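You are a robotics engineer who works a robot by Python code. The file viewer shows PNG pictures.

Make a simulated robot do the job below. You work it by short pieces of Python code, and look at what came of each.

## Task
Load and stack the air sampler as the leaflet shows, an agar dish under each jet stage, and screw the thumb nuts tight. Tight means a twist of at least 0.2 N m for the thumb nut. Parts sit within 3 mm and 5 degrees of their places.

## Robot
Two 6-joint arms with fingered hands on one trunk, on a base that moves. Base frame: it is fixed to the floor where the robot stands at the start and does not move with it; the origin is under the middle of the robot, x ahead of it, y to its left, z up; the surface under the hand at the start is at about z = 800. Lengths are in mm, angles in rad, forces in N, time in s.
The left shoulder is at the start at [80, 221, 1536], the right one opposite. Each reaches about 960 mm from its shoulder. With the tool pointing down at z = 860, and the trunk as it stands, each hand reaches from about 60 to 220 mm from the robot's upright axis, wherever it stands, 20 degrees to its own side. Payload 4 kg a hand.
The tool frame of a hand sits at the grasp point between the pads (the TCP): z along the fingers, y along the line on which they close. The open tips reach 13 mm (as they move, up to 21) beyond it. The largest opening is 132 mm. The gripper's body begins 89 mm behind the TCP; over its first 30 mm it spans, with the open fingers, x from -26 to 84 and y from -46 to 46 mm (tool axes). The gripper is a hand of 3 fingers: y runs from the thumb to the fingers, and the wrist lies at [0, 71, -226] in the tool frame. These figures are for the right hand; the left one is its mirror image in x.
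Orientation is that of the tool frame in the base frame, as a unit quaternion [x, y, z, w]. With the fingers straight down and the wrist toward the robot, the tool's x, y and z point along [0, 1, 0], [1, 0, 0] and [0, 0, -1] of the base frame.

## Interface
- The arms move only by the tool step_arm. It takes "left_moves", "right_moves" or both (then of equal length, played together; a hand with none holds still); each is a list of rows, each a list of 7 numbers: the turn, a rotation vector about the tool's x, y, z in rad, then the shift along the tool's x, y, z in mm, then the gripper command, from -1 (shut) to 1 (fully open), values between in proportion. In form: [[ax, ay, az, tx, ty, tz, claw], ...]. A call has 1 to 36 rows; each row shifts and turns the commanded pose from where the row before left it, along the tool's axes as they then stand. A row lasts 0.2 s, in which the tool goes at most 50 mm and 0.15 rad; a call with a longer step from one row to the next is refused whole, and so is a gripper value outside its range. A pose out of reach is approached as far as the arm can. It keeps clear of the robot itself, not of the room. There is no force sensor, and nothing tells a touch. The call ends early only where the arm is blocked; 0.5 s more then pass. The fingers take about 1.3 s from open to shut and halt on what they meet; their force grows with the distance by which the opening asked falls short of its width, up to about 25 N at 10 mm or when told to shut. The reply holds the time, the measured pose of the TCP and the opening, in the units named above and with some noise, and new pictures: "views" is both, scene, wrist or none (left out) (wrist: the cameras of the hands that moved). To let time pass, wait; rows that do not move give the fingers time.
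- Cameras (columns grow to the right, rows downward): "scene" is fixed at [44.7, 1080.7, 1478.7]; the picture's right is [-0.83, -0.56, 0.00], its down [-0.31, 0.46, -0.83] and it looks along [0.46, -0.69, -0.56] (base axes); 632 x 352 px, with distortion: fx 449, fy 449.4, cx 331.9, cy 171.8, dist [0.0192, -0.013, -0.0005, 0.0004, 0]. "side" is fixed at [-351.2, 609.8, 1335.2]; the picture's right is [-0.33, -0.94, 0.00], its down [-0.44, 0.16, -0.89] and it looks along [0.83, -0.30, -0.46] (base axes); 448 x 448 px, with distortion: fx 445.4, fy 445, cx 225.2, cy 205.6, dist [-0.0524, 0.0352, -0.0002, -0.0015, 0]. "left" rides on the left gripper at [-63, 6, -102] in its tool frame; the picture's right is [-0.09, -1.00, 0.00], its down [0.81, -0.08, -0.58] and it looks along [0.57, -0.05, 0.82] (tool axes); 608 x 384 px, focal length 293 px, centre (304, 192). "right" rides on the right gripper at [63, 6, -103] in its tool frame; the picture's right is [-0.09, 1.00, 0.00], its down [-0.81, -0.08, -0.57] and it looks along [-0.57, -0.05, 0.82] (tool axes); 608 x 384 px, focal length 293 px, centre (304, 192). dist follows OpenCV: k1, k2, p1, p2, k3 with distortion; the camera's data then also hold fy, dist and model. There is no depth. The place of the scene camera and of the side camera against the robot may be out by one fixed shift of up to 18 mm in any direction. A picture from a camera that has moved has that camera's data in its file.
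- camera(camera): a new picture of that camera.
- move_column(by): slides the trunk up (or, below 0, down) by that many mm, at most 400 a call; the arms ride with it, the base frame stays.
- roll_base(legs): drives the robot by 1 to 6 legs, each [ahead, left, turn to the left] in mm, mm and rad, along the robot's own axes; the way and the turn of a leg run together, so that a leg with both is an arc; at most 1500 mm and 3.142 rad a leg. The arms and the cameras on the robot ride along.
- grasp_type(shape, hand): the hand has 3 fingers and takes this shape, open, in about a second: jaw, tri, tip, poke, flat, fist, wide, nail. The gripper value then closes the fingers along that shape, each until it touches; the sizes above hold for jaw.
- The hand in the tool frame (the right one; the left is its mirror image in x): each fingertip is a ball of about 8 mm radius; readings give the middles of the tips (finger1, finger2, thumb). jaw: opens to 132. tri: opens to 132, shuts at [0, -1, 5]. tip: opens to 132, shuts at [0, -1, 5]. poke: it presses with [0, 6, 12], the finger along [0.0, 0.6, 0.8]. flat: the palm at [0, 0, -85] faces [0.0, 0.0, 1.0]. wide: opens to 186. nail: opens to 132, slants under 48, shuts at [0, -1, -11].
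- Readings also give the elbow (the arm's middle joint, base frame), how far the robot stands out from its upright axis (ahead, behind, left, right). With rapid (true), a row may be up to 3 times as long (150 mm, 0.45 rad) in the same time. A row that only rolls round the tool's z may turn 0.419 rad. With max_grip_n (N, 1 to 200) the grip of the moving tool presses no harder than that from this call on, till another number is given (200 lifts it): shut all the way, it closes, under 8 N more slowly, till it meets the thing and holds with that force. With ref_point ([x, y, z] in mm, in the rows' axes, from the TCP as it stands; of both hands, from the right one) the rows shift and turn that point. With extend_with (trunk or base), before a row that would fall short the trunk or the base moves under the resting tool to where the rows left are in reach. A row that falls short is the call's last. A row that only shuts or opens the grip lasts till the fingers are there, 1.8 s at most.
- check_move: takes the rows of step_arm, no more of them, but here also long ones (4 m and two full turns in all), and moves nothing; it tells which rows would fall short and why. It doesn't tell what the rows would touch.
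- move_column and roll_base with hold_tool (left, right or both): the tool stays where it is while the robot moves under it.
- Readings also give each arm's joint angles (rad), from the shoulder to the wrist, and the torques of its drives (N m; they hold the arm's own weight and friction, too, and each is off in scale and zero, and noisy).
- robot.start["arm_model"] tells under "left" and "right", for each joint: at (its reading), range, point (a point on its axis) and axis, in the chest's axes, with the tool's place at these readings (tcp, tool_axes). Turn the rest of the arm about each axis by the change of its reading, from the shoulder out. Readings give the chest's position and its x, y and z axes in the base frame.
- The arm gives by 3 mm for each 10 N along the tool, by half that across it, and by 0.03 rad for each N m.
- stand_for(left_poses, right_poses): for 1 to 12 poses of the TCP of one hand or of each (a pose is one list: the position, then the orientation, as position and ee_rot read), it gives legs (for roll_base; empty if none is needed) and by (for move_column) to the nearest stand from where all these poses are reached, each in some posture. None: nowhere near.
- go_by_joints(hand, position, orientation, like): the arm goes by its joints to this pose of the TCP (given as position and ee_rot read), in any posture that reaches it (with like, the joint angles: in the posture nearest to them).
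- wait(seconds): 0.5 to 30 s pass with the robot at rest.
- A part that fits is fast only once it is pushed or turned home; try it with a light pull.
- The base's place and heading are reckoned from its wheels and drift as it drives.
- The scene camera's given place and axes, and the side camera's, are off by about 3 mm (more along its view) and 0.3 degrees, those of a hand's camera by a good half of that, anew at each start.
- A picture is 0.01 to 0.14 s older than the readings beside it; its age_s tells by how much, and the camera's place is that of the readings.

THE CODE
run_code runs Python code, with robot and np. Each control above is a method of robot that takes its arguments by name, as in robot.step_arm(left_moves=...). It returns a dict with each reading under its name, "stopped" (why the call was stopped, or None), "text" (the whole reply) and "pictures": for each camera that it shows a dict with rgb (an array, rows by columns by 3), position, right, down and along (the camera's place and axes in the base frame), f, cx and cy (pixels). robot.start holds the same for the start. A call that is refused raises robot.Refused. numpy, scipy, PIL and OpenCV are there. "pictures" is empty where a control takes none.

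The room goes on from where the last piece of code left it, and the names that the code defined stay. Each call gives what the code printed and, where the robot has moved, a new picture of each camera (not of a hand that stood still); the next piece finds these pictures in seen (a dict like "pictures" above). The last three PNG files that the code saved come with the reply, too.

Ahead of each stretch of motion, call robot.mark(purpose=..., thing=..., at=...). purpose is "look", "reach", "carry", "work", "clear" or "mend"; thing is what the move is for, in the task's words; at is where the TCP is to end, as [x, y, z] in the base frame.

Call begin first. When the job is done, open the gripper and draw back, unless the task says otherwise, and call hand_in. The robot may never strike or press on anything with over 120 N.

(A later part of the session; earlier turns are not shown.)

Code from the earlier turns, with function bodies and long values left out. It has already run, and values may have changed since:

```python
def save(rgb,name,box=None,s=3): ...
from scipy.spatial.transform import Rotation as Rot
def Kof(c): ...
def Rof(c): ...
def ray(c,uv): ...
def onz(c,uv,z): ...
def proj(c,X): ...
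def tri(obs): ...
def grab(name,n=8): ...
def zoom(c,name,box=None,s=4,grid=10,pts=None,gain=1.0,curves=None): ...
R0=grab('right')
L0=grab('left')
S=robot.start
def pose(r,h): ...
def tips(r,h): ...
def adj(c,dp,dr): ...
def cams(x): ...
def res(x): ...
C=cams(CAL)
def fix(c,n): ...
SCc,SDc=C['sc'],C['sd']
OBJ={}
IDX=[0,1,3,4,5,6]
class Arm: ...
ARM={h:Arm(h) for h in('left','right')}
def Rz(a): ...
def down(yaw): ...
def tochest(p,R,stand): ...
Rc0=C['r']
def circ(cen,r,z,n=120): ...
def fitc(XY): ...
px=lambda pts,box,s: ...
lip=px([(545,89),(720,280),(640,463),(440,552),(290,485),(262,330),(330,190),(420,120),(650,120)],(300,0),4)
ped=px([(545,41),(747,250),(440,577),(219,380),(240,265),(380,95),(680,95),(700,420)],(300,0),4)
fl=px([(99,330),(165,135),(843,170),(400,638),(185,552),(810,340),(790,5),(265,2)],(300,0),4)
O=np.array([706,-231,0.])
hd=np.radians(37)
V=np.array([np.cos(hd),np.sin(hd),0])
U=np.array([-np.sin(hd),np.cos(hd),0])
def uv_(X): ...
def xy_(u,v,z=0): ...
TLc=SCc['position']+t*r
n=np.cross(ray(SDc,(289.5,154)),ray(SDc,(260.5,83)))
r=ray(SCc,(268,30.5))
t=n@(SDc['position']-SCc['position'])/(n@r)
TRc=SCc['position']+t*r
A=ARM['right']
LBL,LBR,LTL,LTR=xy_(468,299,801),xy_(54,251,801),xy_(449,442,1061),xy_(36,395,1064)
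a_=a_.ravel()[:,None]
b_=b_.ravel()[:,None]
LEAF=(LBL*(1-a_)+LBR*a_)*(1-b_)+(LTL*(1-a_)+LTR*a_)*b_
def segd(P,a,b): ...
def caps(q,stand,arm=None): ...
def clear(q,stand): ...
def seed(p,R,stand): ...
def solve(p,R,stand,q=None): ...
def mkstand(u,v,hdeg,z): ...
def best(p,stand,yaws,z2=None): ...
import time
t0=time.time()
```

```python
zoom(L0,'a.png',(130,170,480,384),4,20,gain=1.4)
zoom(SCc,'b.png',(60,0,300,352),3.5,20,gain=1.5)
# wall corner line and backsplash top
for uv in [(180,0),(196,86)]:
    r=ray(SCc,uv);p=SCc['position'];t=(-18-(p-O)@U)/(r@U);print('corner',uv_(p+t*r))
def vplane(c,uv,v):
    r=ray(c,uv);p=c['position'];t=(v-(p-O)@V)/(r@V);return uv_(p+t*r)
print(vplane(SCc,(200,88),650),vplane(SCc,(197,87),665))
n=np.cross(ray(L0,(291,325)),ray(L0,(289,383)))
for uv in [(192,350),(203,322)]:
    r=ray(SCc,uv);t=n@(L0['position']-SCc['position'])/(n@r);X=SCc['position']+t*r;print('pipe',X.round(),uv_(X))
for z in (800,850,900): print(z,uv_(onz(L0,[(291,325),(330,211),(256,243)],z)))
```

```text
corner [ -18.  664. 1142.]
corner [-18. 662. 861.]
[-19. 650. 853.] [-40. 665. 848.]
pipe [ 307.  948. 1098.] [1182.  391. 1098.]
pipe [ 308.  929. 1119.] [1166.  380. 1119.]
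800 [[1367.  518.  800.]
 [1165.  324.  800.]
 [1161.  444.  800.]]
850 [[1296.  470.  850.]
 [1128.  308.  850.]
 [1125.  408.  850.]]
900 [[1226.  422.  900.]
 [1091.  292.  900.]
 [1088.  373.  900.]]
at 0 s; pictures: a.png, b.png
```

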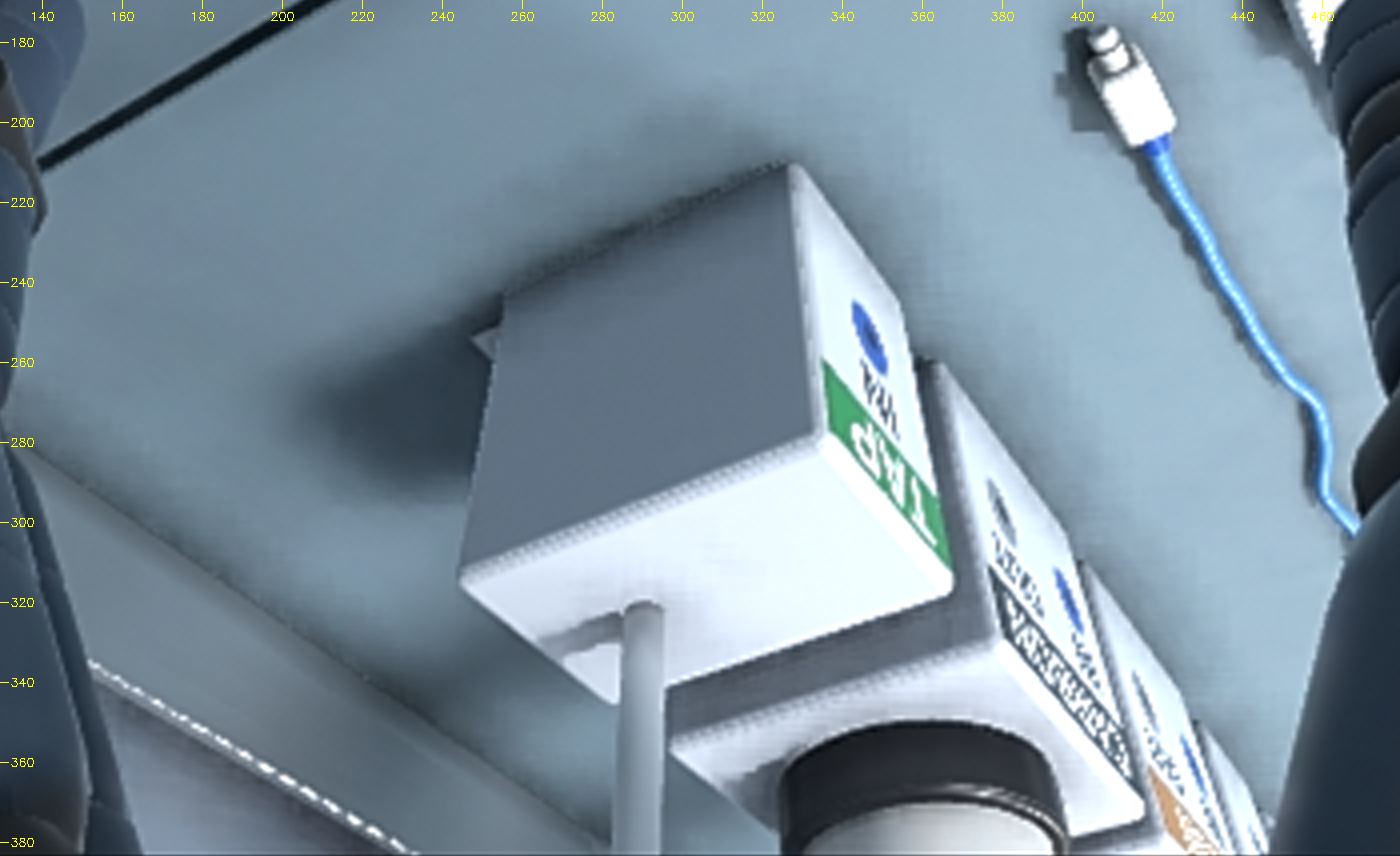

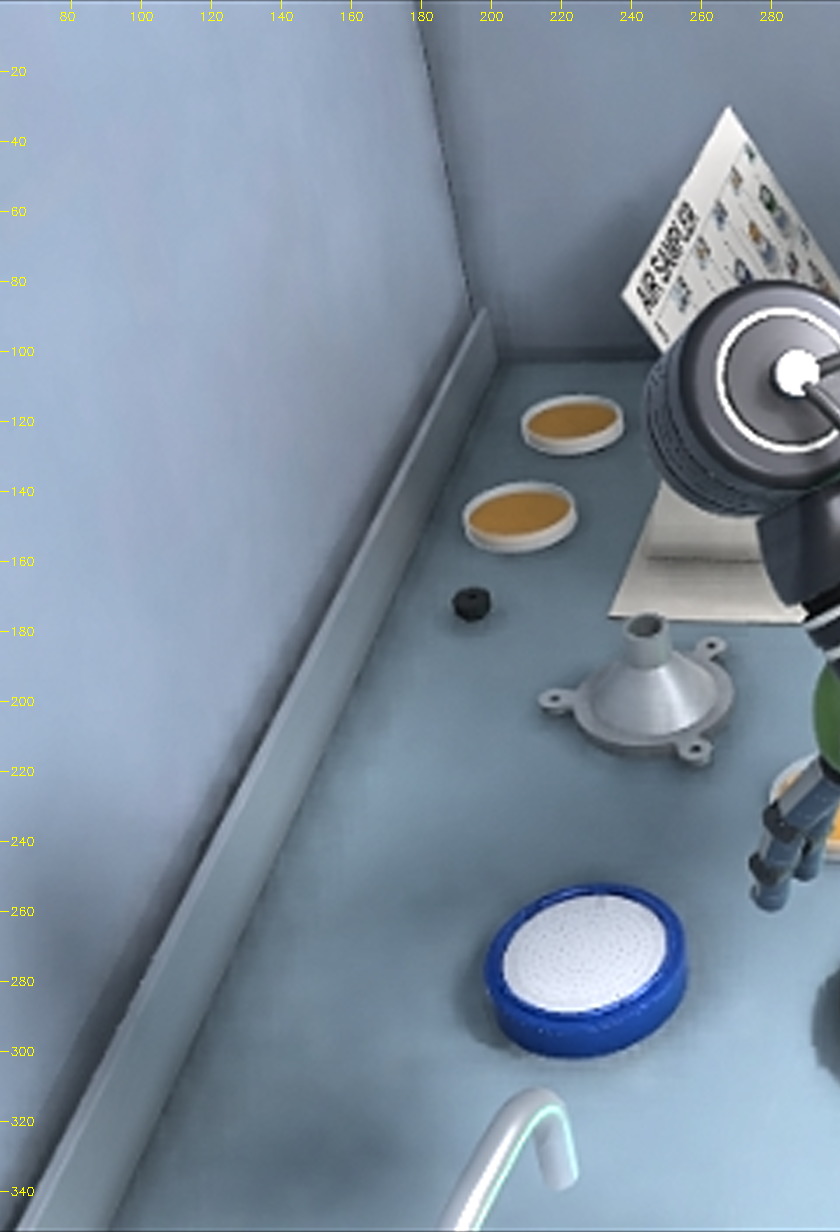

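```python
def clear(q,stand):
    cs=caps(q,stand);dl=min(segd(LEAF,a,b)-r for a,b,r in cs)
    dw=min(min(663-(X-O)@V-r,(X-O)@U+18-r) for a,b,r in cs for X in(a,b))
    return dl,dw
def best(p,stand,yaws,z2=None):
    out=[]
    for y in yaws:
        q,e=solve(p,down(y),stand)
        if e>1e-3: continue
        m=A.margin(q).min();c=clear(q,stand)
        if z2:
            q2,e=solve([p[0],p[1],z2],down(y),stand,q)
            if e>1e-3: continue
            m=min(m,A.margin(q2).min())
        if m>0.03: out.append((y,float(round(m,2)),int(c[0]),int(c[1])))
    return out
for st in [(480,-30,50),(520,-40,55),(540,-50,62),(580,-50,62)]:
  for z in (1540,1580):
    s=mkstand(*st,z);print('==',st,z)
    for k in('dish4','dish3'): print(k,best([*OBJ[k][:2],816],s,range(90,150,12)))
    print('up',best([*OBJ['dish4'][:2],1100],s,range(90,200,12)))
    print('S',best([694.7,4,850],s,[5.5,125.5,245.5],1000), solve([694.7,4,850],down(125.5),s)[0].round(2),solve([694.7,4,1000],down(125.5),s)[0].round(2))
    print('blue',[b[:2] for b in best([*OBJ['blue'][:2],820],s,range(120,300,20))])
```

```text
== (480, -30, 50) 1540
dish4 [(90, 0.49, 31, 14), (102, 0.6, 14, 27), (114, 0.69, 2, 41), (126, 0.79, -8, 55), (138, 0.91, -16, 63)]
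dish3 [(102, 0.37, 36, 8), (114, 0.55, 17, 22), (126, 0.63, 3, 36), (138, 0.72, -7, 44)]
up [(126, 0.13, 116, 55), (138, 0.24, 101, 63), (150, 0.35, 88, 63), (162, 0.44, 76, 50), (174, 0.31, 66, 38), (186, 0.11, 59, 28)]
S [(125.5, 0.12, 118, 121)] [ 0.59 -0.83  1.95 -0.8  -1.02 -1.51] [ 0.58 -0.99  2.45 -0.69 -1.28 -1.75]
blue []
== (480, -30, 50) 1580
dish4 [(126, 0.5, 20, 55), (138, 0.63, 6, 63)]
dish3 [(138, 0.37, 23, 44)]
up [(114, 0.1, 124, 41), (126, 0.22, 116, 55), (138, 0.33, 101, 63), (150, 0.44, 88, 63), (162, 0.54, 76, 50), (174, 0.34, 66, 38), (186, 0.13, 59, 28)]
S [(125.5, 0.19, 118, 121)] [ 0.59 -0.77  1.8  -0.84 -0.96 -1.43] [ 0.58 -0.96  2.32 -0.71 -1.2  -1.69]
blue []
== (520, -40, 55) 1540
dish4 [(90, 0.43, 36, 14), (102, 0.6, 17, 27), (114, 0.72, 4, 41), (126, 0.82, -6, 55), (138, 0.9, -15, 63)]
dish3 [(90, 0.39, 40, -4), (102, 0.5, 22, 8), (114, 0.57, 8, 22), (126, 0.66, -3, 36), (138, 0.77, -12, 44)]
up [(114, 0.09, 125, 41), (126, 0.2, 116, 55), (138, 0.31, 101, 63), (150, 0.4, 88, 63), (162, 0.4, 76, 50), (174, 0.21, 66, 38)]
S [(125.5, 0.14, 118, 121)] [ 1.43 -0.75  1.94 -0.54 -0.61 -2.31] [ 1.43 -0.89  2.43 -0.38 -0.94 -2.53]
blue []
== (520, -40, 55) 1580
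dish4 [(126, 0.45, 23, 55), (138, 0.6, 8, 63)]
dish3 [(126, 0.36, 30, 36), (138, 0.55, 12, 44)]
up [(102, 0.05, 110, 27), (114, 0.17, 124, 41), (126, 0.28, 116, 55), (138, 0.4, 101, 63), (150, 0.5, 88, 63), (162, 0.45, 76, 50), (174, 0.24, 66, 38)]
S [(125.5, 0.26, 118, 121)] [ 1.44 -0.7   1.79 -0.62 -0.53 -2.21] [ 1.43 -0.86  2.31 -0.41 -0.84 -2.48]
blue []
== (540, -50, 62) 1540
dish4 [(90, 0.43, 37, 14), (102, 0.6, 18, 27), (114, 0.72, 5, 41), (126, 0.82, -5, 55), (138, 0.89, -14, 63)]
dish3 [(90, 0.45, 26, -4), (102, 0.5, 13, 8), (114, 0.59, 1, 22), (126, 0.69, -7, 36), (138, 0.8, -15, 44)]
up [(114, 0.14, 124, 41), (126, 0.25, 116, 55), (138, 0.35, 101, 63), (150, 0.44, 88, 63), (162, 0.33, 76, 50), (174, 0.13, 66, 38)]
S [(125.5, 0.05, 118, 121)] [ 1.82 -0.67  1.91 -0.26 -0.57 -2.75] [ 1.81 -0.78  2.4  -0.18 -0.94 -2.87]
blue [(220, 0.44), (240, 0.64), (260, 0.27), (280, 0.23)]
== (540, -50, 62) 1580
dish4 [(126, 0.46, 24, 55), (138, 0.6, 9, 63)]
dish3 [(114, 0.35, 39, 22), (126, 0.55, 19, 36), (138, 0.67, 6, 44)]
up [(102, 0.1, 110, 27), (114, 0.22, 124, 41), (126, 0.33, 116, 55), (138, 0.44, 101, 63), (150, 0.54, 88, 63), (162, 0.37, 76, 50), (174, 0.15, 66, 38)]
S [(125.5, 0.05, 118, 121)] [ 1.82 -0.62  1.76 -0.31 -0.47 -2.7 ] [ 1.81 -0.77  2.28 -0.19 -0.83 -2.84]
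blue []
== (580, -50, 62) 1540
dish4 [(102, 0.43, 31, 27), (114, 0.6, 13, 41), (126, 0.72, 0, 55), (138, 0.8, -9, 63)]
dish3 [(90, 0.49, 28, -4), (102, 0.55, 14, 8), (114, 0.64, 2, 22), (126, 0.74, -7, 36), (138, 0.86, -15, 44)]
up [(102, 0.09, 110, 27), (114, 0.2, 125, 41), (126, 0.31, 116, 55), (138, 0.4, 101, 63), (150, 0.46, 88, 63), (162, 0.27, 76, 50), (174, 0.06, 66, 38), (198, 0.08, 54, 22)]
S [] [ 1.87 -0.58  1.87 -0.19 -0.61 -2.86] [ 1.87 -0.65  2.35 -0.13 -1.01 -2.95]
blue [(200, 0.58), (220, 0.76), (240, 0.76), (260, 0.15), (280, 0.29)]
== (580, -50, 62) 1580
dish4 [(138, 0.43, 19, 63)]
dish3 [(114, 0.32, 41, 22), (126, 0.53, 20, 36), (138, 0.66, 6, 44)]
up [(90, 0.05, 96, 14), (102, 0.16, 110, 27), (114, 0.28, 124, 41), (126, 0.39, 116, 55), (138, 0.49, 101, 63), (150, 0.51, 88, 63), (162, 0.3, 76, 50), (174, 0.08, 66, 38), (198, 0.1, 54, 22)]
S [] [ 1.87 -0.53  1.72 -0.22 -0.51 -2.82] [ 1.87 -0.65  2.24 -0.14 -0.9  -2.93]
blue [(220, 0.31), (240, 0.55), (260, 0.25), (280, 0.43)]
at 0 s; pictures: none, as the robot has not moved
```

```python
def rows_between(p0,R0_,p1,R1,g=1,dmax=45,amax=0.14):
    rv=Rot.from_matrix(R1@R0_.T).as_rotvec()
    n=max(1,int(np.ceil(max(np.linalg.norm(p1-p0)/dmax,np.linalg.norm(rv)/amax))))
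    out=[];p,R=p0,R0_
    for i in range(1,n+1):
        pn=p0+(p1-p0)*i/n;Rn=Rot.from_rotvec(rv*i/n).as_matrix()@R0_
        out.append([*Rot.from_matrix(R.T@Rn).as_rotvec(),*(R.T@(pn-p)),g]);p,R=pn,Rn
    return out
def rel_test(stand,wps):
    p,R=pose(S,'right');rows=[]
    for P_,y in [((520,-100,1000),None)]+wps:
        if y is None: pn=np.array(P_,float);Rn=down(140)
        else:
            pn,Rn=tochest(P_,down(y),stand);pn=pn+np.array(S['chest position'])
        rows+=rows_between(p,R,pn,Rn,1,150,0.45);p,R=pn,Rn
    r=robot.check_move(right_moves=[[float(v) for v in x] for x in rows]);return len(rows),r['text']
sC=mkstand(590,-25,52,1550)
print(rel_test(sC,[((694.7,4,1000),125.5),((694.7,4,850),125.5)]))
print(rel_test(sC,[((*OBJ['blue'][:2],900),220),((*OBJ['yellow'][:2],850),240),((*OBJ['dish1'][:2],816),250)]))
sC=mkstand(660,-25,45,1550)
print(rel_test(sC,[((694.7,4,1000),125.5),((694.7,4,850),125.5)]))
```

```text
(11, 'right hand would fall short: row 1, 2, 3, 4, 5, 6, 7, 8, 9, 10, 11 (row 1: joint 5 at its end (1 is at the shoulder); short by 23.0 mm and 0.384 rad; another posture of the arm reaches the last pose; with extend_with the robot looks for a place from which the rows are in reach)\nright fingertips at the last pose, as now bent (base frame): [[61.0, -346.0, 830.0], [84.0, -353.0, 830.0], [30.0, -493.0, 831.0]]')
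(11, 'right hand would fall short: row 1, 2, 3, 4, 5, 6, 7 (row 1: joint 5 at its end (1 is at the shoulder); short by 23.0 mm and 0.384 rad; another posture of the arm reaches the last pose; with extend_with the robot looks for a place from which the rows are in reach)\nright fingertips at the last pose, as now bent (base frame): [[131.0, 214.0, 797.0], [124.0, 237.0, 797.0], [269.0, 271.0, 798.0]]')
(11, 'right hand would fall short: row 1, 2, 3, 4, 5, 6, 7, 8, 9, 10, 11 (row 1: joint 5 at its end (1 is at the shoulder); short by 23.0 mm and 0.384 rad; another posture of the arm reaches the last pose; with extend_with the robot looks for a place from which the rows are in reach)\nright fingertips at the last pose, as now bent (base frame): [[93.0, -406.0, 830.0], [117.0, -410.0, 830.0], [81.0, -555.0, 831.0]]')
at 0 s; pictures: scene, side
```

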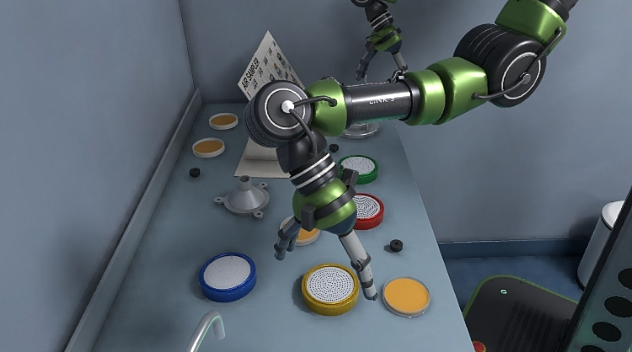

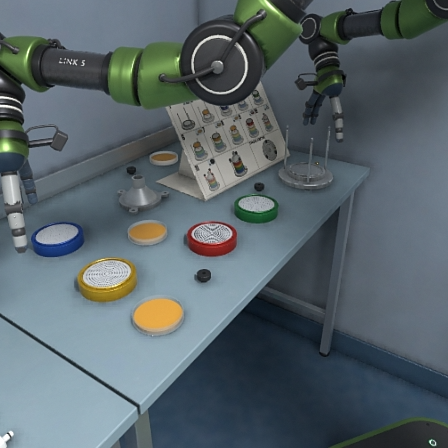

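```python
def poses2rows(p,R,poses,g=1):
    out=[]
    for i,(pn,Rn) in enumerate(poses):
        gg=g[i] if hasattr(g,'__len__') else g
        out.append([float(v) for v in [*Rot.from_matrix(R.T@Rn).as_rotvec(),*(R.T@(pn-p)),gg]]);p,R=pn,Rn
    return out
def rel_test(stand,wps,n0=14,n1=5):
    p,R=pose(S,'right');q=A.q0.copy();poses=[];cp=np.array(S['chest position'])
    for k,(P_,y) in enumerate(wps):
        qn,e=solve(P_,down(y),stand);print('  q',qn.round(2),round(e,3))
        n=n0 if k==0 else n1
        for i in range(1,n+1):
            pp,RR=A.fk(q+(qn-q)*i/n);poses.append((pp+cp,RR))
        q=qn
    r=robot.check_move(right_moves=poses2rows(p,R,poses));return len(poses),r['text']
for st in [(590,-25,52,1550),(660,-25,45,1550),(680,-10,40,1540)]:
    sC=mkstand(*st);print(st)
    print(rel_test(sC,[((694.7,4,1000),125.5),((694.7,4,850),125.5)]))
    print(rel_test(sC,[((*OBJ['blue'][:2],900),220),((*OBJ['yellow'][:2],850),240),((*OBJ['dish1'][:2],816),250)]))
```

```text
(590, -25, 52, 1550)
  q [ 1.62 -0.7   2.34 -0.19 -0.97 -2.85] 0.0
  q [ 1.63 -0.6   1.85 -0.28 -0.58 -2.73] 0.0
(19, 'every row is in reach\nright fingertips at the last pose, as now bent (base frame): [[61.0, -346.0, 830.0], [84.0, -353.0, 830.0], [31.0, -493.0, 831.0]]')
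  q [-0.74  0.35  1.07 -0.64 -1.07 -1.98] 0.0
  q [-1.15  0.22  1.11 -0.68 -1.03 -1.86] 0.0
  q [-1.46  0.3   0.89 -0.76 -1.01 -1.64] 0.0
(24, 'every row is in reach\nright fingertips at the last pose, as now bent (base frame): [[131.0, 214.0, 797.0], [124.0, 237.0, 797.0], [269.0, 271.0, 798.0]]')
(660, -25, 45, 1550)
  q [ 1.43 -0.52  2.26 -0.22 -1.08 -2.8 ] 0.0
  q [ 1.44 -0.45  1.78 -0.32 -0.67 -2.66] 0.0
(19, 'every row is in reach\nright fingertips at the last pose, as now bent (base frame): [[93.0, -406.0, 830.0], [117.0, -410.0, 830.0], [81.0, -555.0, 831.0]]')
  q [-0.76  0.25  1.22 -0.59 -1.05 -2.11] 0.0
  q [-1.18  0.08  1.3  -0.65 -1.01 -1.97] 0.0
  q [-1.54  0.11  1.15 -0.73 -1.04 -1.73] 0.0
(24, 'every row is in reach\nright fingertips at the last pose, as now bent (base frame): [[95.0, 159.0, 797.0], [84.0, 180.0, 797.0], [225.0, 232.0, 798.0]]')
(680, -10, 40, 1540)
  q [ 1.34 -0.48  2.26 -0.22 -1.12 -2.81] 0.0
  q [ 1.35 -0.43  1.8  -0.3  -0.71 -2.68] 0.0
(19, 'every row is in reach\nright fingertips at the last pose, as now bent (base frame): [[113.0, -416.0, 840.0], [137.0, -417.0, 840.0], [113.0, -565.0, 841.0]]')
  q [-0.82  0.23  1.28 -0.57 -1.07 -2.15] 0.0
  q [-1.25  0.04  1.37 -0.63 -1.03 -2.01] 0.0
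  q [-1.62  0.06  1.24 -0.71 -1.06 -1.77] 0.0
(24, 'every row is in reach\nright fingertips at the last pose, as now bent (base frame): [[65.0, 147.0, 807.0], [53.0, 168.0, 807.0], [188.0, 232.0, 808.0]]')
at 0 s; pictures: scene, side
```

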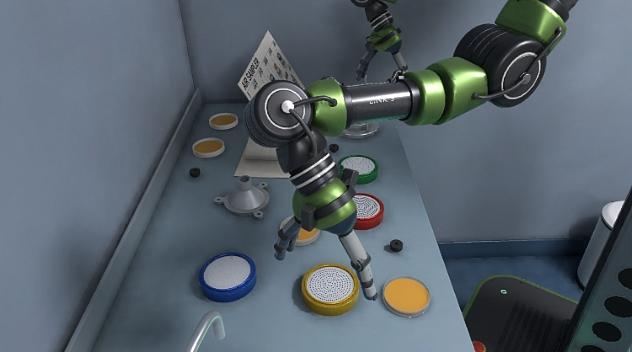

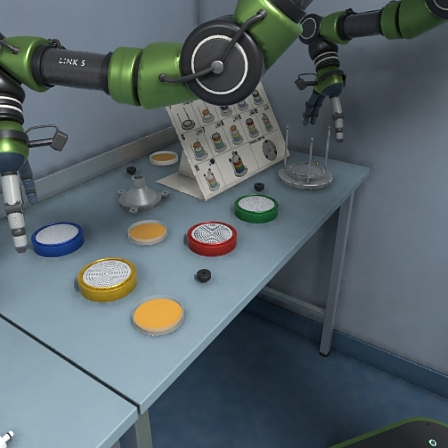

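```python
for st in [(600,-20,50),(610,-15,48),(580,-20,50),(560,-15,48)]:
  for z in (1536,1556):
    s=mkstand(*st,z);print('==',st,z)
    for k in('dish4','dish3','nutC'): print(k,best([*OBJ[k][:2],818],s,range(100,150,10)))
    print('S',solve([694.7,4,850],down(118.5),s)[0].round(2),solve([694.7,4,1010],down(118.5),s)[0].round(2))
    print('blue',[b[:2] for b in best([*OBJ['blue'][:2],825],s,range(160,300,20))])
def legs_to(x0,pts):
    legs=[];x=np.array(x0,float)
    for p in pts:
        th=p[2]-x[2];d=Rz(-(x[2]+th/2))[:2,:2]@(np.array(p[:2])-x[:2])/(np.sinc(th/2/np.pi))
        legs.append([float(d[0]),float(d[1]),float(th)]);x=np.array(p,float)
    return legs
def simlegs(x0,legs,n=10):
    x=np.array(x0,float);out=[x.copy()]
    for a,l,th in legs:
        for i in range(n):
            x[:2]+=Rz(x[2]+th/n/2)[:2,:2]@np.array([a,l])/n;x[2]+=th/n;out.append(x.copy())
    return out
sC=mkstand(600,-20,50,1536)
legs=legs_to([1.2,3.4,-0.003],[[90,50,np.radians(24)],sC[:3]]);print(legs)
path=simlegs([1.2,3.4,-0.003],legs)
q=None;lp=[]
for x in path[::2]:
    q,e=solve([685,0,1015],down(118.5),(*x,1536),q)
    L=Rz(x[2])@[315,713,990]+[x[0],x[1],0];lp.append(L)
    print(uv_([*x[:2],0]),round(np.degrees(x[2])),q.round(2),round(e,3),'left',uv_(L))
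lp=np.array(lp);lq=lp.copy();lq[:,2]=800
zoom(L0,'a.png',None,2,50,pts=np.r_[proj(L0,lq)],gain=1.2)
r=ray(SCc,(222,337));p=SCc['position'];t=(1210-(p-O)@U)/(r@U);print('spout',uv_(p+t*r))
```

```text
== (600, -20, 50) 1536
dish4 [(100, 0.41, 33, 25), (110, 0.57, 17, 36), (120, 0.68, 5, 48), (130, 0.76, -4, 60), (140, 0.83, -11, 63)]
dish3 [(100, 0.53, 17, 5), (110, 0.59, 6, 17), (120, 0.67, -2, 29), (130, 0.76, -10, 41), (140, 0.86, -16, 44)]
nutC [(100, 0.38, 42, -2), (110, 0.5, 29, 8), (120, 0.55, 20, 20), (130, 0.62, 13, 32), (140, 0.7, 7, 35)]
S [ 1.53 -0.59  1.89 -0.43 -0.69 -2.47] [ 1.52 -0.67  2.4  -0.3  -1.1  -2.67]
blue [(200, 0.53), (220, 0.73), (240, 0.75), (260, 0.14), (280, 0.28)]
== (600, -20, 50) 1556
dish4 [(110, 0.18, 49, 36), (120, 0.48, 22, 48), (130, 0.6, 9, 60), (140, 0.69, 0, 63)]
dish3 [(100, 0.38, 40, 5), (110, 0.54, 23, 17), (120, 0.65, 11, 29), (130, 0.74, 1, 41), (140, 0.82, -6, 44)]
nutC [(120, 0.41, 38, 20), (130, 0.56, 26, 32), (140, 0.67, 17, 35)]
S [ 1.53 -0.57  1.82 -0.46 -0.64 -2.44] [ 1.52 -0.67  2.34 -0.31 -1.04 -2.65]
blue [(220, 0.56), (240, 0.71), (260, 0.18), (280, 0.33)]
== (610, -15, 48) 1536
dish4 [(100, 0.33, 40, 25), (110, 0.53, 20, 36), (120, 0.64, 7, 48), (130, 0.73, -2, 60), (140, 0.8, -10, 63)]
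dish3 [(100, 0.54, 18, 5), (110, 0.6, 7, 17), (120, 0.68, -1, 29), (130, 0.77, -9, 41), (140, 0.87, -16, 44)]
nutC [(100, 0.37, 44, -2), (110, 0.51, 30, 8), (120, 0.56, 21, 20), (130, 0.62, 14, 32), (140, 0.71, 9, 35)]
S [ 1.49 -0.58  1.89 -0.43 -0.7  -2.48] [ 1.49 -0.65  2.39 -0.3  -1.11 -2.67]
blue [(200, 0.57), (220, 0.76), (240, 0.73), (260, 0.12), (280, 0.3)]
== (610, -15, 48) 1556
dish4 [(120, 0.42, 26, 48), (130, 0.56, 11, 60), (140, 0.66, 1, 63)]
dish3 [(100, 0.33, 44, 5), (110, 0.51, 25, 17), (120, 0.63, 12, 29), (130, 0.73, 2, 41), (140, 0.8, -5, 44)]
nutC [(120, 0.4, 40, 20), (130, 0.55, 27, 32), (140, 0.66, 18, 35)]
S [ 1.49 -0.56  1.81 -0.45 -0.65 -2.44] [ 1.49 -0.65  2.34 -0.31 -1.05 -2.65]
blue [(200, 0.24), (220, 0.6), (240, 0.73), (260, 0.15), (280, 0.35)]
== (580, -20, 50) 1536
dish4 [(100, 0.51, 25, 25), (110, 0.64, 12, 36), (120, 0.73, 1, 48), (130, 0.81, -6, 60), (140, 0.87, -13, 63)]
dish3 [(100, 0.5, 17, 5), (110, 0.56, 6, 17), (120, 0.64, -2, 29), (130, 0.73, -9, 41), (140, 0.83, -16, 44)]
nutC [(100, 0.26, 51, -2), (110, 0.47, 31, 8), (120, 0.54, 20, 20), (130, 0.6, 12, 32), (140, 0.68, 5, 35)]
S [ 1.48 -0.64  1.91 -0.48 -0.68 -2.4 ] [ 1.48 -0.73  2.43 -0.34 -1.07 -2.61]
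blue [(220, 0.59), (240, 0.73), (260, 0.2), (280, 0.26)]
== (580, -20, 50) 1556
dish4 [(110, 0.41, 33, 36), (120, 0.56, 17, 48), (130, 0.67, 5, 60), (140, 0.74, -2, 63)]
dish3 [(100, 0.4, 39, 5), (110, 0.55, 23, 17), (120, 0.66, 11, 29), (130, 0.75, 1, 41), (140, 0.82, -6, 44)]
nutC [(120, 0.31, 43, 20), (130, 0.51, 27, 32), (140, 0.63, 16, 35)]
S [ 1.48 -0.62  1.84 -0.51 -0.64 -2.36] [ 1.48 -0.73  2.37 -0.35 -1.02 -2.59]
blue [(220, 0.3), (240, 0.57), (260, 0.25), (280, 0.31)]
== (560, -15, 48) 1536
dish4 [(100, 0.58, 20, 25), (110, 0.69, 8, 36), (120, 0.77, -1, 48), (130, 0.85, -9, 60), (140, 0.91, -15, 63)]
dish3 [(100, 0.48, 18, 5), (110, 0.54, 7, 17), (120, 0.62, -1, 29), (130, 0.7, -9, 41), (140, 0.8, -15, 44)]
nutC [(110, 0.3, 42, 8), (120, 0.5, 24, 20), (130, 0.6, 13, 32), (140, 0.67, 4, 35)]
S [ 1.35 -0.7   1.93 -0.56 -0.7  -2.24] [ 1.35 -0.81  2.45 -0.41 -1.06 -2.48]
blue [(240, 0.55), (260, 0.28), (280, 0.24)]
== (560, -15, 48) 1556
dish4 [(100, 0.24, 51, 25), (110, 0.49, 26, 36), (120, 0.62, 13, 48), (130, 0.71, 3, 60), (140, 0.78, -5, 63)]
dish3 [(100, 0.36, 42, 5), (110, 0.52, 25, 17), (120, 0.64, 12, 29), (130, 0.73, 2, 41), (140, 0.81, -5, 44)]
nutC [(130, 0.37, 33, 32), (140, 0.54, 18, 35)]
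S [ 1.35 -0.67  1.86 -0.6  -0.66 -2.2 ] [ 1.35 -0.8   2.39 -0.42 -1.01 -2.46]
blue [(260, 0.39), (280, 0.34)]
[[97.2268277141243, 27.467153093590813, 0.4218790204786391], [305.46361000117247, 4.907364637493857, 0.45378560551852565]]
[ 611. -422.    0.] 0 [-0.46  0.84  0.63 -0.7  -1.47 -1.53] 0.0 left [989. 260. 990.]
[ 605. -403.    0.] 5 [-0.38  0.65  0.97 -0.7  -1.59 -1.63] 0.0 left [1039.  245.  990.]
[ 600. -383.    0.] 9 [-0.3   0.51  1.21 -0.7  -1.66 -1.69] 0.0 left [1087.  226.  990.]
[ 597. -363.    0.] 14 [-0.21  0.39  1.39 -0.71 -1.72 -1.74] 0.0 left [1133.  202.  990.]
[ 595. -343.    0.] 19 [-0.12  0.28  1.56 -0.71 -1.75 -1.78] 0.0 left [1177.  175.  990.]
[ 595. -323.    0.] 24 [-0.01  0.18  1.7  -0.71 -1.76 -1.82] 0.0 left [1219.  144.  990.]
[ 585. -263.    0.] 29 [ 0.11 -0.03  1.95 -0.71 -1.78 -1.87] 0.0 left [1249.  146.  990.]
[ 581. -202.    0.] 34 [ 0.27 -0.24  2.15 -0.7  -1.73 -1.91] 0.0 left [1278.  145.  990.]
[ 581. -141.    0.] 40 [ 0.51 -0.45  2.3  -0.66 -1.59 -2.  ] 0.0 left [1308.  142.  990.]
[588. -80.   0.] 45 [ 0.94 -0.63  2.4  -0.56 -1.34 -2.21] 0.0 left [1337.  135.  990.]
[600. -20.   0.] 50 [ 1.59 -0.69  2.42 -0.26 -1.08 -2.74] 0.0 left [1366.  127.  990.]
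spout [1210.  351. 1154.]
at 0 s; pictures: a.png
```

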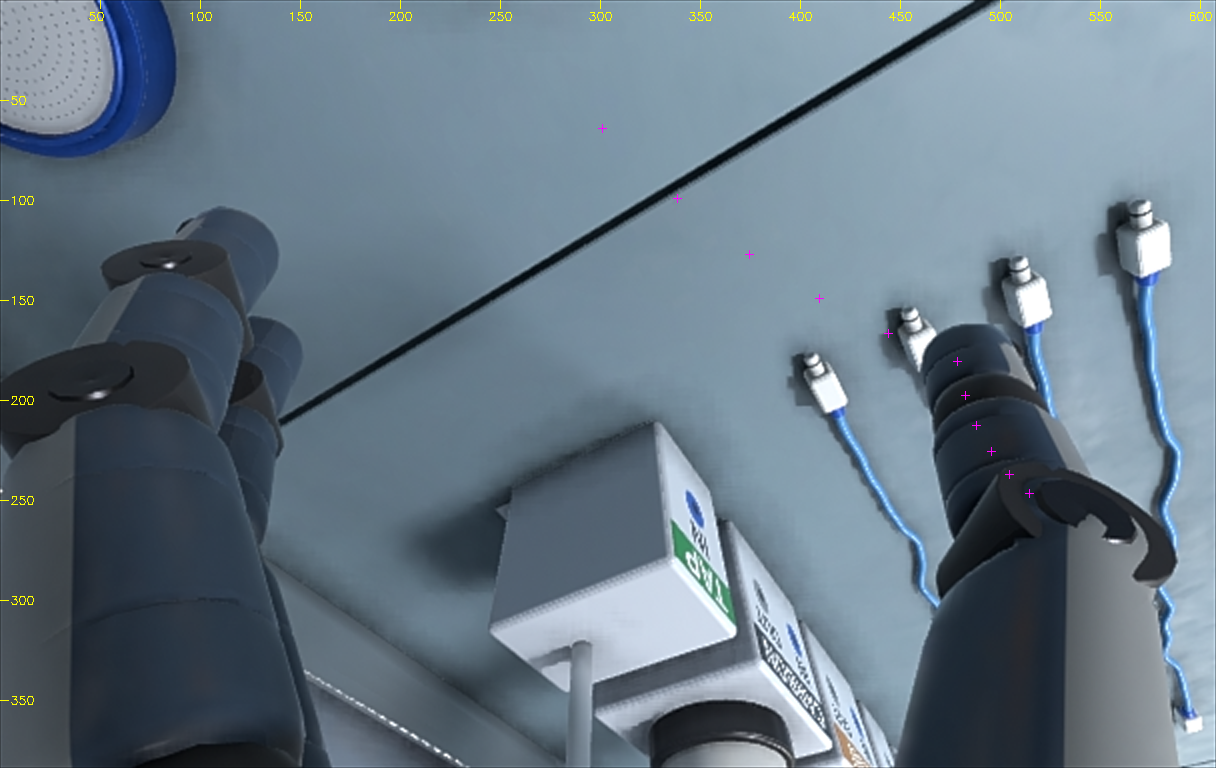

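```python
def state(n=6,cam='right'):
    rs=[robot.camera(camera=cam) for i in range(n)]
    r=dict(rs[-1]);
    for k in('right_position','right_fingertips','right_joint angles','right_joint torques','chest position','right_width'):
        if k in r: r[k]=np.mean([x[k] for x in rs],0)
    if 'right_ee_rot' in r: r['right_ee_rot']=Rot.from_quat([x['right_ee_rot'] for x in rs]).mean().as_quat()
    c=dict(rs[-1]['pictures'][cam]);c['rgb']=np.mean([x['pictures'][cam]['rgb'] for x in rs],0)
    for k in('position','right','down','along'): c[k]=np.mean([x['pictures'][cam][k] for x in rs],0)
    r['cam']=c;r['raw']=rs
    return r
s0=state(10);print(s0['raw'][0]['text'])
print([x['right_position'] for x in s0['raw']],[x['right_ee_rot'] for x in s0['raw']])
print([x['pictures']['right']['position'] for x in s0['raw']][:4])
q0=A.q0.copy();st=(4,2.9,0,1561)
qn,e=solve([685,0,1015],down(118.5),st);print(qn,e)
for t in np.linspace(0,1,9):
    p,R=A.fk(q0+(qn-q0)*t);p=p+[4,2.9,1561];print(p.round(),R[:,2].round(2),(p+R@[0,-75,13]).round(),(p+R@[0,75,13]).round())
```

```text
taken
Traceback (most recent call last):
  File "code15", line 13, in <module>
    print([x['right_position'] for x in s0['raw']],[x['right_ee_rot'] for x in s0['raw']])
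           ~^^^^^^^^^^^^^^^^^^
KeyError: 'right_position'
at 0 s; pictures: none, as the robot has not moved
```

```python
print(s0['raw'][0].keys())
for x in s0['raw'][:6]: c=x['pictures']['right'];print(c['position'],c['right'],c['along'],c['age_s'])
print(np.abs(s0['raw'][0]['pictures']['right']['rgb'].astype(float)-s0['raw'][1]['pictures']['right']['rgb']).mean())
p,R=pose(S,'right');c=S['pictures']['right'];print(R.T@(c['position']-p),Rof(c)@R)
q0=A.q0.copy();st=(4,2.9,0,1561)
qn,e=solve([685,0,1015],down(118.5),st);print(qn,e)
for t in np.linspace(0,1,9):
    p,R=A.fk(q0+(qn-q0)*t);p=p+[4,2.9,1561];print(p.round(),R[:,2].round(2),(p+R@[0,-75,13]).round(),(p+R@[0,75,13]).round())
```

```text
dict_keys(['stopped', 'text', 'taken', 'pictures'])
[ 605.1   81.4 1088. ] [ 0.9957 -0.0931 -0.0011] [-0.0544 -0.5732 -0.8176] 0.085
[ 605.1   81.4 1088. ] [ 0.9957 -0.0931 -0.0011] [-0.0544 -0.5732 -0.8176] 0.085
[ 605.1   81.4 1088. ] [ 0.9957 -0.0931 -0.0011] [-0.0544 -0.5732 -0.8176] 0.085
[ 605.1   81.4 1088. ] [ 0.9957 -0.0931 -0.0011] [-0.0544 -0.5732 -0.8176] 0.085
[ 605.1   81.4 1088. ] [ 0.9957 -0.0931 -0.0011] [-0.0544 -0.5732 -0.8176] 0.085
[ 605.1   81.4 1088. ] [ 0.9957 -0.0931 -0.0011] [-0.0544 -0.5732 -0.8176] 0.085
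0.8417240611293859
[  62.55665195    3.85665195 -101.39413954] [[-9.30993470e-02  9.95700653e-01 -1.76662876e-04]
 [-8.14913395e-01 -7.64133949e-02 -5.74440434e-01]
 [-5.72042938e-01 -5.32429377e-02  8.18486058e-01]]
[-0.45977235  0.86542395  0.49597482 -0.71218067 -1.38960769 -1.46553387] 7.45623052039467e-05
[ 599.   18. 1014.] [ 0.  0. -1.] [ 524.   18. 1001.] [ 674.   18. 1002.]
[ 622.   24. 1008.] [ 0.1   0.07 -0.99] [550.  10. 987.] [ 696.   40. 1004.]
[ 641.   30. 1005.] [ 0.17  0.13 -0.98] [576.   1. 977.] [ 709.   62. 1008.]
[ 655.   34. 1004.] [ 0.2   0.19 -0.96] [602.  -9. 971.] [ 713.   82. 1012.]
[ 665.   36. 1004.] [ 0.19  0.23 -0.95] [626. -20. 970.] [ 708.   98. 1014.]
[ 671.   34. 1005.] [ 0.15  0.24 -0.96] [650. -31. 972.] [ 696.  106. 1013.]
[ 676.   28. 1006.] [ 0.1   0.2  -0.97] [674. -43. 978.] [ 680.  104. 1009.]
[ 680.   16. 1009.] [ 0.04  0.12 -0.99] [697. -55. 988.] [ 663.   90. 1005.]
[ 685.   -0. 1015.] [-0.  0. -1.] [ 721.  -66. 1002.] [ 649.   66. 1002.]
at 0 s; pictures: none, as the robot has not moved
```

```python
from scipy.interpolate import PchipInterpolator
LAST={'r':S}
def yawof(R): return np.degrees(np.arctan2(R[1,1],R[0,1]))
def cur(): return pose(LAST['r'],'right')
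def standnow():
    r=LAST['r'];c=r['chest position'];ax=np.array(r['chest axes']);return (c[0],c[1],np.arctan2(ax[0,1],ax[0,0]),c[2])
def qnow(): return np.array(LAST['r']['right_joint angles'])[IDX]
def plan(wps,dmax=42,amax=0.145,ease=True,start=None,yaw0=None):
    """wps: [(x,y,z,yaw)], smooth upright path from the present pose"""
    p,R=start if start else cur();y0=yawof(R)
    if yaw0 is not None: y0+=360*round((yaw0-y0)/360)
    else: y0+=360*round((wps[0][3]-y0)/360)
    W=np.array([[*p,y0]]+[list(w) for w in wps],float)
    cost=lambda D:np.maximum(np.linalg.norm(D[:,:3],axis=1)/dmax,np.abs(np.radians(D[:,3]))/amax)
    s=np.r_[0,np.cumsum(cost(np.diff(W,axis=0))+1e-6)]
    f=PchipInterpolator(s,W);ss=np.linspace(0,s[-1],600);Q=f(ss);L=np.r_[0,np.cumsum(cost(np.diff(Q,axis=0)))]
    n=max(1,int(np.ceil(L[-1]+(1 if ease and L[-1]>1 else 0))));w=np.ones(n)
    if ease and n>2: w[0]=w[-1]=0.5
    T=np.cumsum(w)/w.sum()*L[-1]
    P=f(np.interp(T,L,ss));P[-1]=W[-1]
    return [(x[:3],down(x[3])) for x in P]
def audit(poses,stand=None,q=None,verbose=False):
    stand=stand or standnow();q=qnow() if q is None else q;worst=[9,999,999,0]
    for p,R in poses:
        q,e=solve(p,R,stand,q);m=A.margin(q);c=clear(q,stand)
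        if verbose: print(uv_(p),round(yawof(R)),q.round(2),round(e,3),int(c[0]),int(c[1]))
        worst=[min(worst[0],m.min()),min(worst[1],c[0]),min(worst[2],c[1]),max(worst[3],e)]
    print('n',len(poses),'margin %.2f leaflet %.0f wall %.0f ikerr %.3f'%tuple(worst),'q_end',q.round(2))
def show(r):
    p,R=pose(r,'right');print('t',r['time'],'stop',r['stopped'],'p',p,'yaw %.2f'%yawof(R),'z',R[:,2].round(4),'w',r['right_width'],'tips',r['right_fingertips'],'\n q',r['right_joint angles'],'tq',r['right_joint torques'],'chest',r['chest position'])
def do(rows,**kw):
    kw.setdefault('views','wrist')
    r=robot.step_arm(right_moves=rows,**kw);LAST['r']=r;show(r);return r
def chk(poses,g=1):
    p,R=cur();print(robot.check_move(right_moves=poses2rows(p,R,poses,g))['text'].split('\n')[0])
def run(poses,g,**kw):
    p,R=cur();return do(poses2rows(p,R,poses,g),**kw)
robot.mark(purpose='reach',thing='agar dish',at=[1064,214,818])
r=robot.move_column(by=25);LAST['r']=r;show(r)
ps=plan([(606,19,998,22),(622,18,1000,58),(652,10,1006,90),(682,0,1012,118.5)]);audit(ps,verbose=True);chk(ps)
```

```text
t 1.2 stop None p [ 600.9   18.7 1010.7] yaw -0.00 z [-0.0014 -0.0014 -1.    ] w 132.0 tips [[11.9, 73.9, 5.1], [-12.2, 73.7, 4.9], [0.1, -74.8, 3.8]] 
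 q [-0.384, 0.852, 0.0, 0.525, 0.271, -2.021, 0.421] tq [0.49, 23.28, 0.5, 6.49, 0.34, -0.64, 0.05] chest [5.2, 2.9, 1560.8]
[ 262.   67. 1007.] 4 [-0.39  0.92  0.37  0.22 -1.95  0.33] 0.0 194 189
[ 261.   68. 1002.] 12 [-0.41  0.98  0.23  0.13 -1.9   0.2 ] 0.03 191 198
[260.  70. 998.] 20 [-0.42  1.16 -0.15  0.05 -1.71  0.06] 0.029 201 209
[259.  72. 998.] 28 [-0.43  1.    0.19 -0.03 -1.89 -0.05] 0.075 189 215
[257.  74. 998.] 36 [-0.45  0.81  0.59 -0.12 -2.09 -0.19] 0.04 200 225
[255.  77. 999.] 43 [-0.46  1.06  0.06 -0.19 -1.8  -0.28] 0.06 190 228
[252.  80. 999.] 51 [-0.47  0.98  0.23 -0.28 -1.86 -0.41] 0.081 187 226
[ 249.   83. 1000.] 59 [-0.48  1.17 -0.17 -0.34 -1.62 -0.46] 0.038 199 227
[ 244.   88. 1001.] 67 [-0.48  1.01  0.18 -0.42 -1.75 -0.64] 0.073 187 211
[ 238.   92. 1003.] 75 [-0.49  0.82  0.57 -0.5  -1.87 -0.85] 0.03 198 199
[ 231.   97. 1005.] 83 [-0.49  0.96  0.27 -0.55 -1.67 -0.89] 0.056 188 181
[ 224.  102. 1006.] 91 [-0.49  1.04  0.12 -0.61 -1.53 -0.96] 0.04 189 167
[ 217.  107. 1008.] 99 [-0.48  1.    0.21 -0.66 -1.5  -1.09] 0.0 189 153
[ 210.  112. 1009.] 107 [-0.48  1.09  0.01 -0.71 -1.33 -1.13] 0.0 193 141
[ 203.  117. 1011.] 115 [-0.47  1.13 -0.08 -0.76 -1.21 -1.2 ] 0.0 197 131
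[ 199.  120. 1012.] 119 [-0.46  1.15 -0.11 -0.78 -1.15 -1.23] 0.0 200 126
n 16 margin -0.20 leaflet 188 wall 127 ikerr 0.081 q_end [-0.46  1.15 -0.11 -0.78 -1.15 -1.23]
right hand would fall short: row 3, 4, 6 (row 3: the arm is stretched; short by 4.0 mm and 0.07 rad; another posture of the arm reaches the last pose; with extend_with the robot looks for a place from which the rows are in reach)
at 1 s; pictures: scene, right, left, side
```

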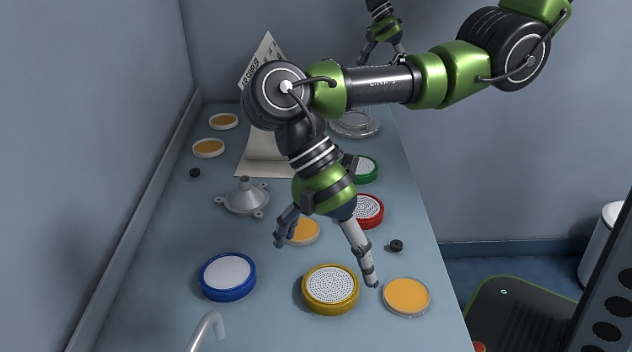

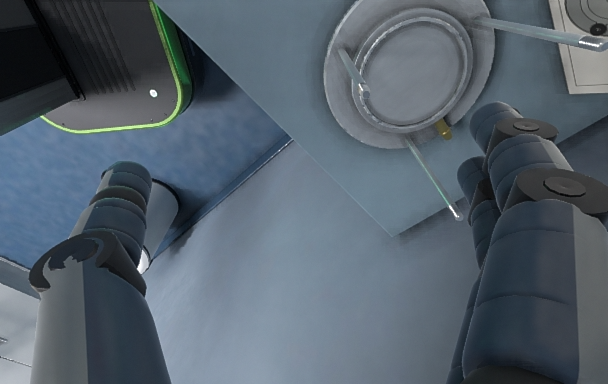

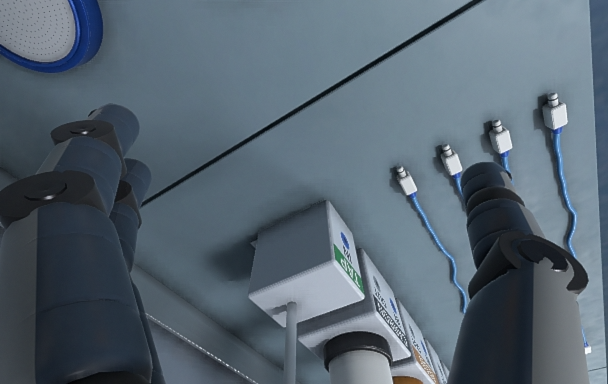

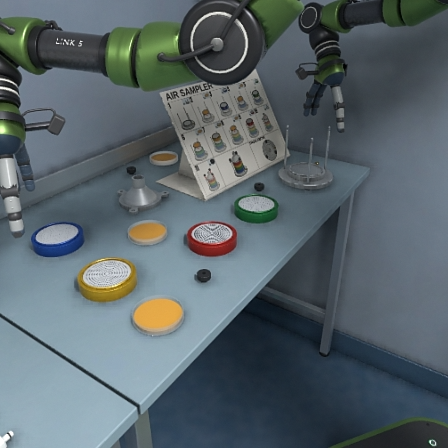

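```python
VIEWS=[]
def snap(tag,n=6):
    c=grab('right',n);r=LAST['r'];p,R=pose(r,'right');c['tcp']=p;c['R']=R;c['tag']=tag;c['tips']=np.array(r['right_fingertips']);c['q']=np.array(r['right_joint angles']);c['chest']=np.array(r['chest position'])
    print('cam in tool',(R.T@(c['position']-p)).round(2),Rot.from_matrix((Rof(c)@R)@(Rof(R0)@pose(S,'right')[1]).T).as_rotvec().round(4))
    VIEWS.append(c);return c
R1=snap('start+25');SD1=fix(grab('side'),'side');SC1=fix(grab('scene'),'scene')
ps=plan([(594,18,1008,22),(600,18,1008,58),(636,10,1010,90),(676,0,1014,118.5)])
ps2=[]
for p,R in ps:
    y=yawof(R);a=0.085*np.sin(np.pi*np.clip(y/100,0,1)**0.6)
    ps2.append((p,Rot.from_rotvec(a*np.array([np.sin(0.4),-np.cos(0.4),0])).as_matrix()@R))
audit(ps2,verbose=True);chk(ps2)
zoom(SD1,'a.png',(150,60,300,210),8,gain=1.3)
```

```text
cam in tool [  62.06    5.06 -102.  ] [ 0.0023 -0.001   0.0016]
[ 264.   65. 1010.] 4 [-0.39  0.8   0.61  0.23 -2.04  0.36] 0.0 199 193
[ 265.   62. 1009.] 12 [-0.41  0.76  0.69  0.15 -2.07  0.23] 0.0 198 204
[ 266.   60. 1008.] 20 [-0.43  0.74  0.72  0.06 -2.09  0.09] 0.0 197 215
[ 266.   61. 1008.] 28 [-0.44  0.74  0.73 -0.03 -2.09 -0.05] 0.0 196 225
[ 266.   61. 1008.] 36 [-0.46  0.74  0.74 -0.12 -2.08 -0.18] 0.0 196 234
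[ 265.   62. 1008.] 44 [-0.47  0.74  0.73 -0.21 -2.06 -0.32] 0.0 196 238
[ 264.   64. 1008.] 51 [-0.48  0.74  0.73 -0.3  -2.04 -0.46] 0.0 197 238
[ 262.   66. 1008.] 59 [-0.5   0.74  0.73 -0.38 -2.   -0.59] 0.0 198 235
[ 258.   70. 1008.] 67 [-0.5   0.74  0.71 -0.45 -1.95 -0.72] 0.0 199 222
[ 251.   76. 1009.] 75 [-0.5   0.76  0.68 -0.51 -1.89 -0.84] 0.0 199 206
[ 242.   83. 1009.] 83 [-0.5   0.79  0.63 -0.57 -1.81 -0.96] 0.0 198 190
[ 234.   90. 1010.] 91 [-0.5   0.8   0.6  -0.62 -1.73 -1.08] 0.0 199 175
[ 226.   97. 1011.] 99 [-0.49  0.81  0.58 -0.65 -1.65 -1.2 ] 0.0 200 161
[ 217.  104. 1012.] 107 [-0.48  0.81  0.6  -0.68 -1.57 -1.32] 0.0 202 148
[ 207.  111. 1013.] 115 [-0.47  0.8   0.61 -0.7  -1.48 -1.44] 0.0 204 136
[ 203.  115. 1014.] 119 [-0.47  0.8   0.62 -0.71 -1.44 -1.5 ] 0.0 205 130
n 16 margin -0.08 leaflet 196 wall 130 ikerr 0.000 q_end [-0.47  0.8   0.62 -0.71 -1.44 -1.5 ]
right hand would fall short: row 1, 2, 4, 9, 10, 12 (row 1: joint 5 at its end (1 is at the shoulder); short by 2.0 mm and 0.052 rad; another posture of the arm reaches the last pose; with extend_with the robot looks for a place from which the rows are in reach)
at 1 s; pictures: scene, side, a.png
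```

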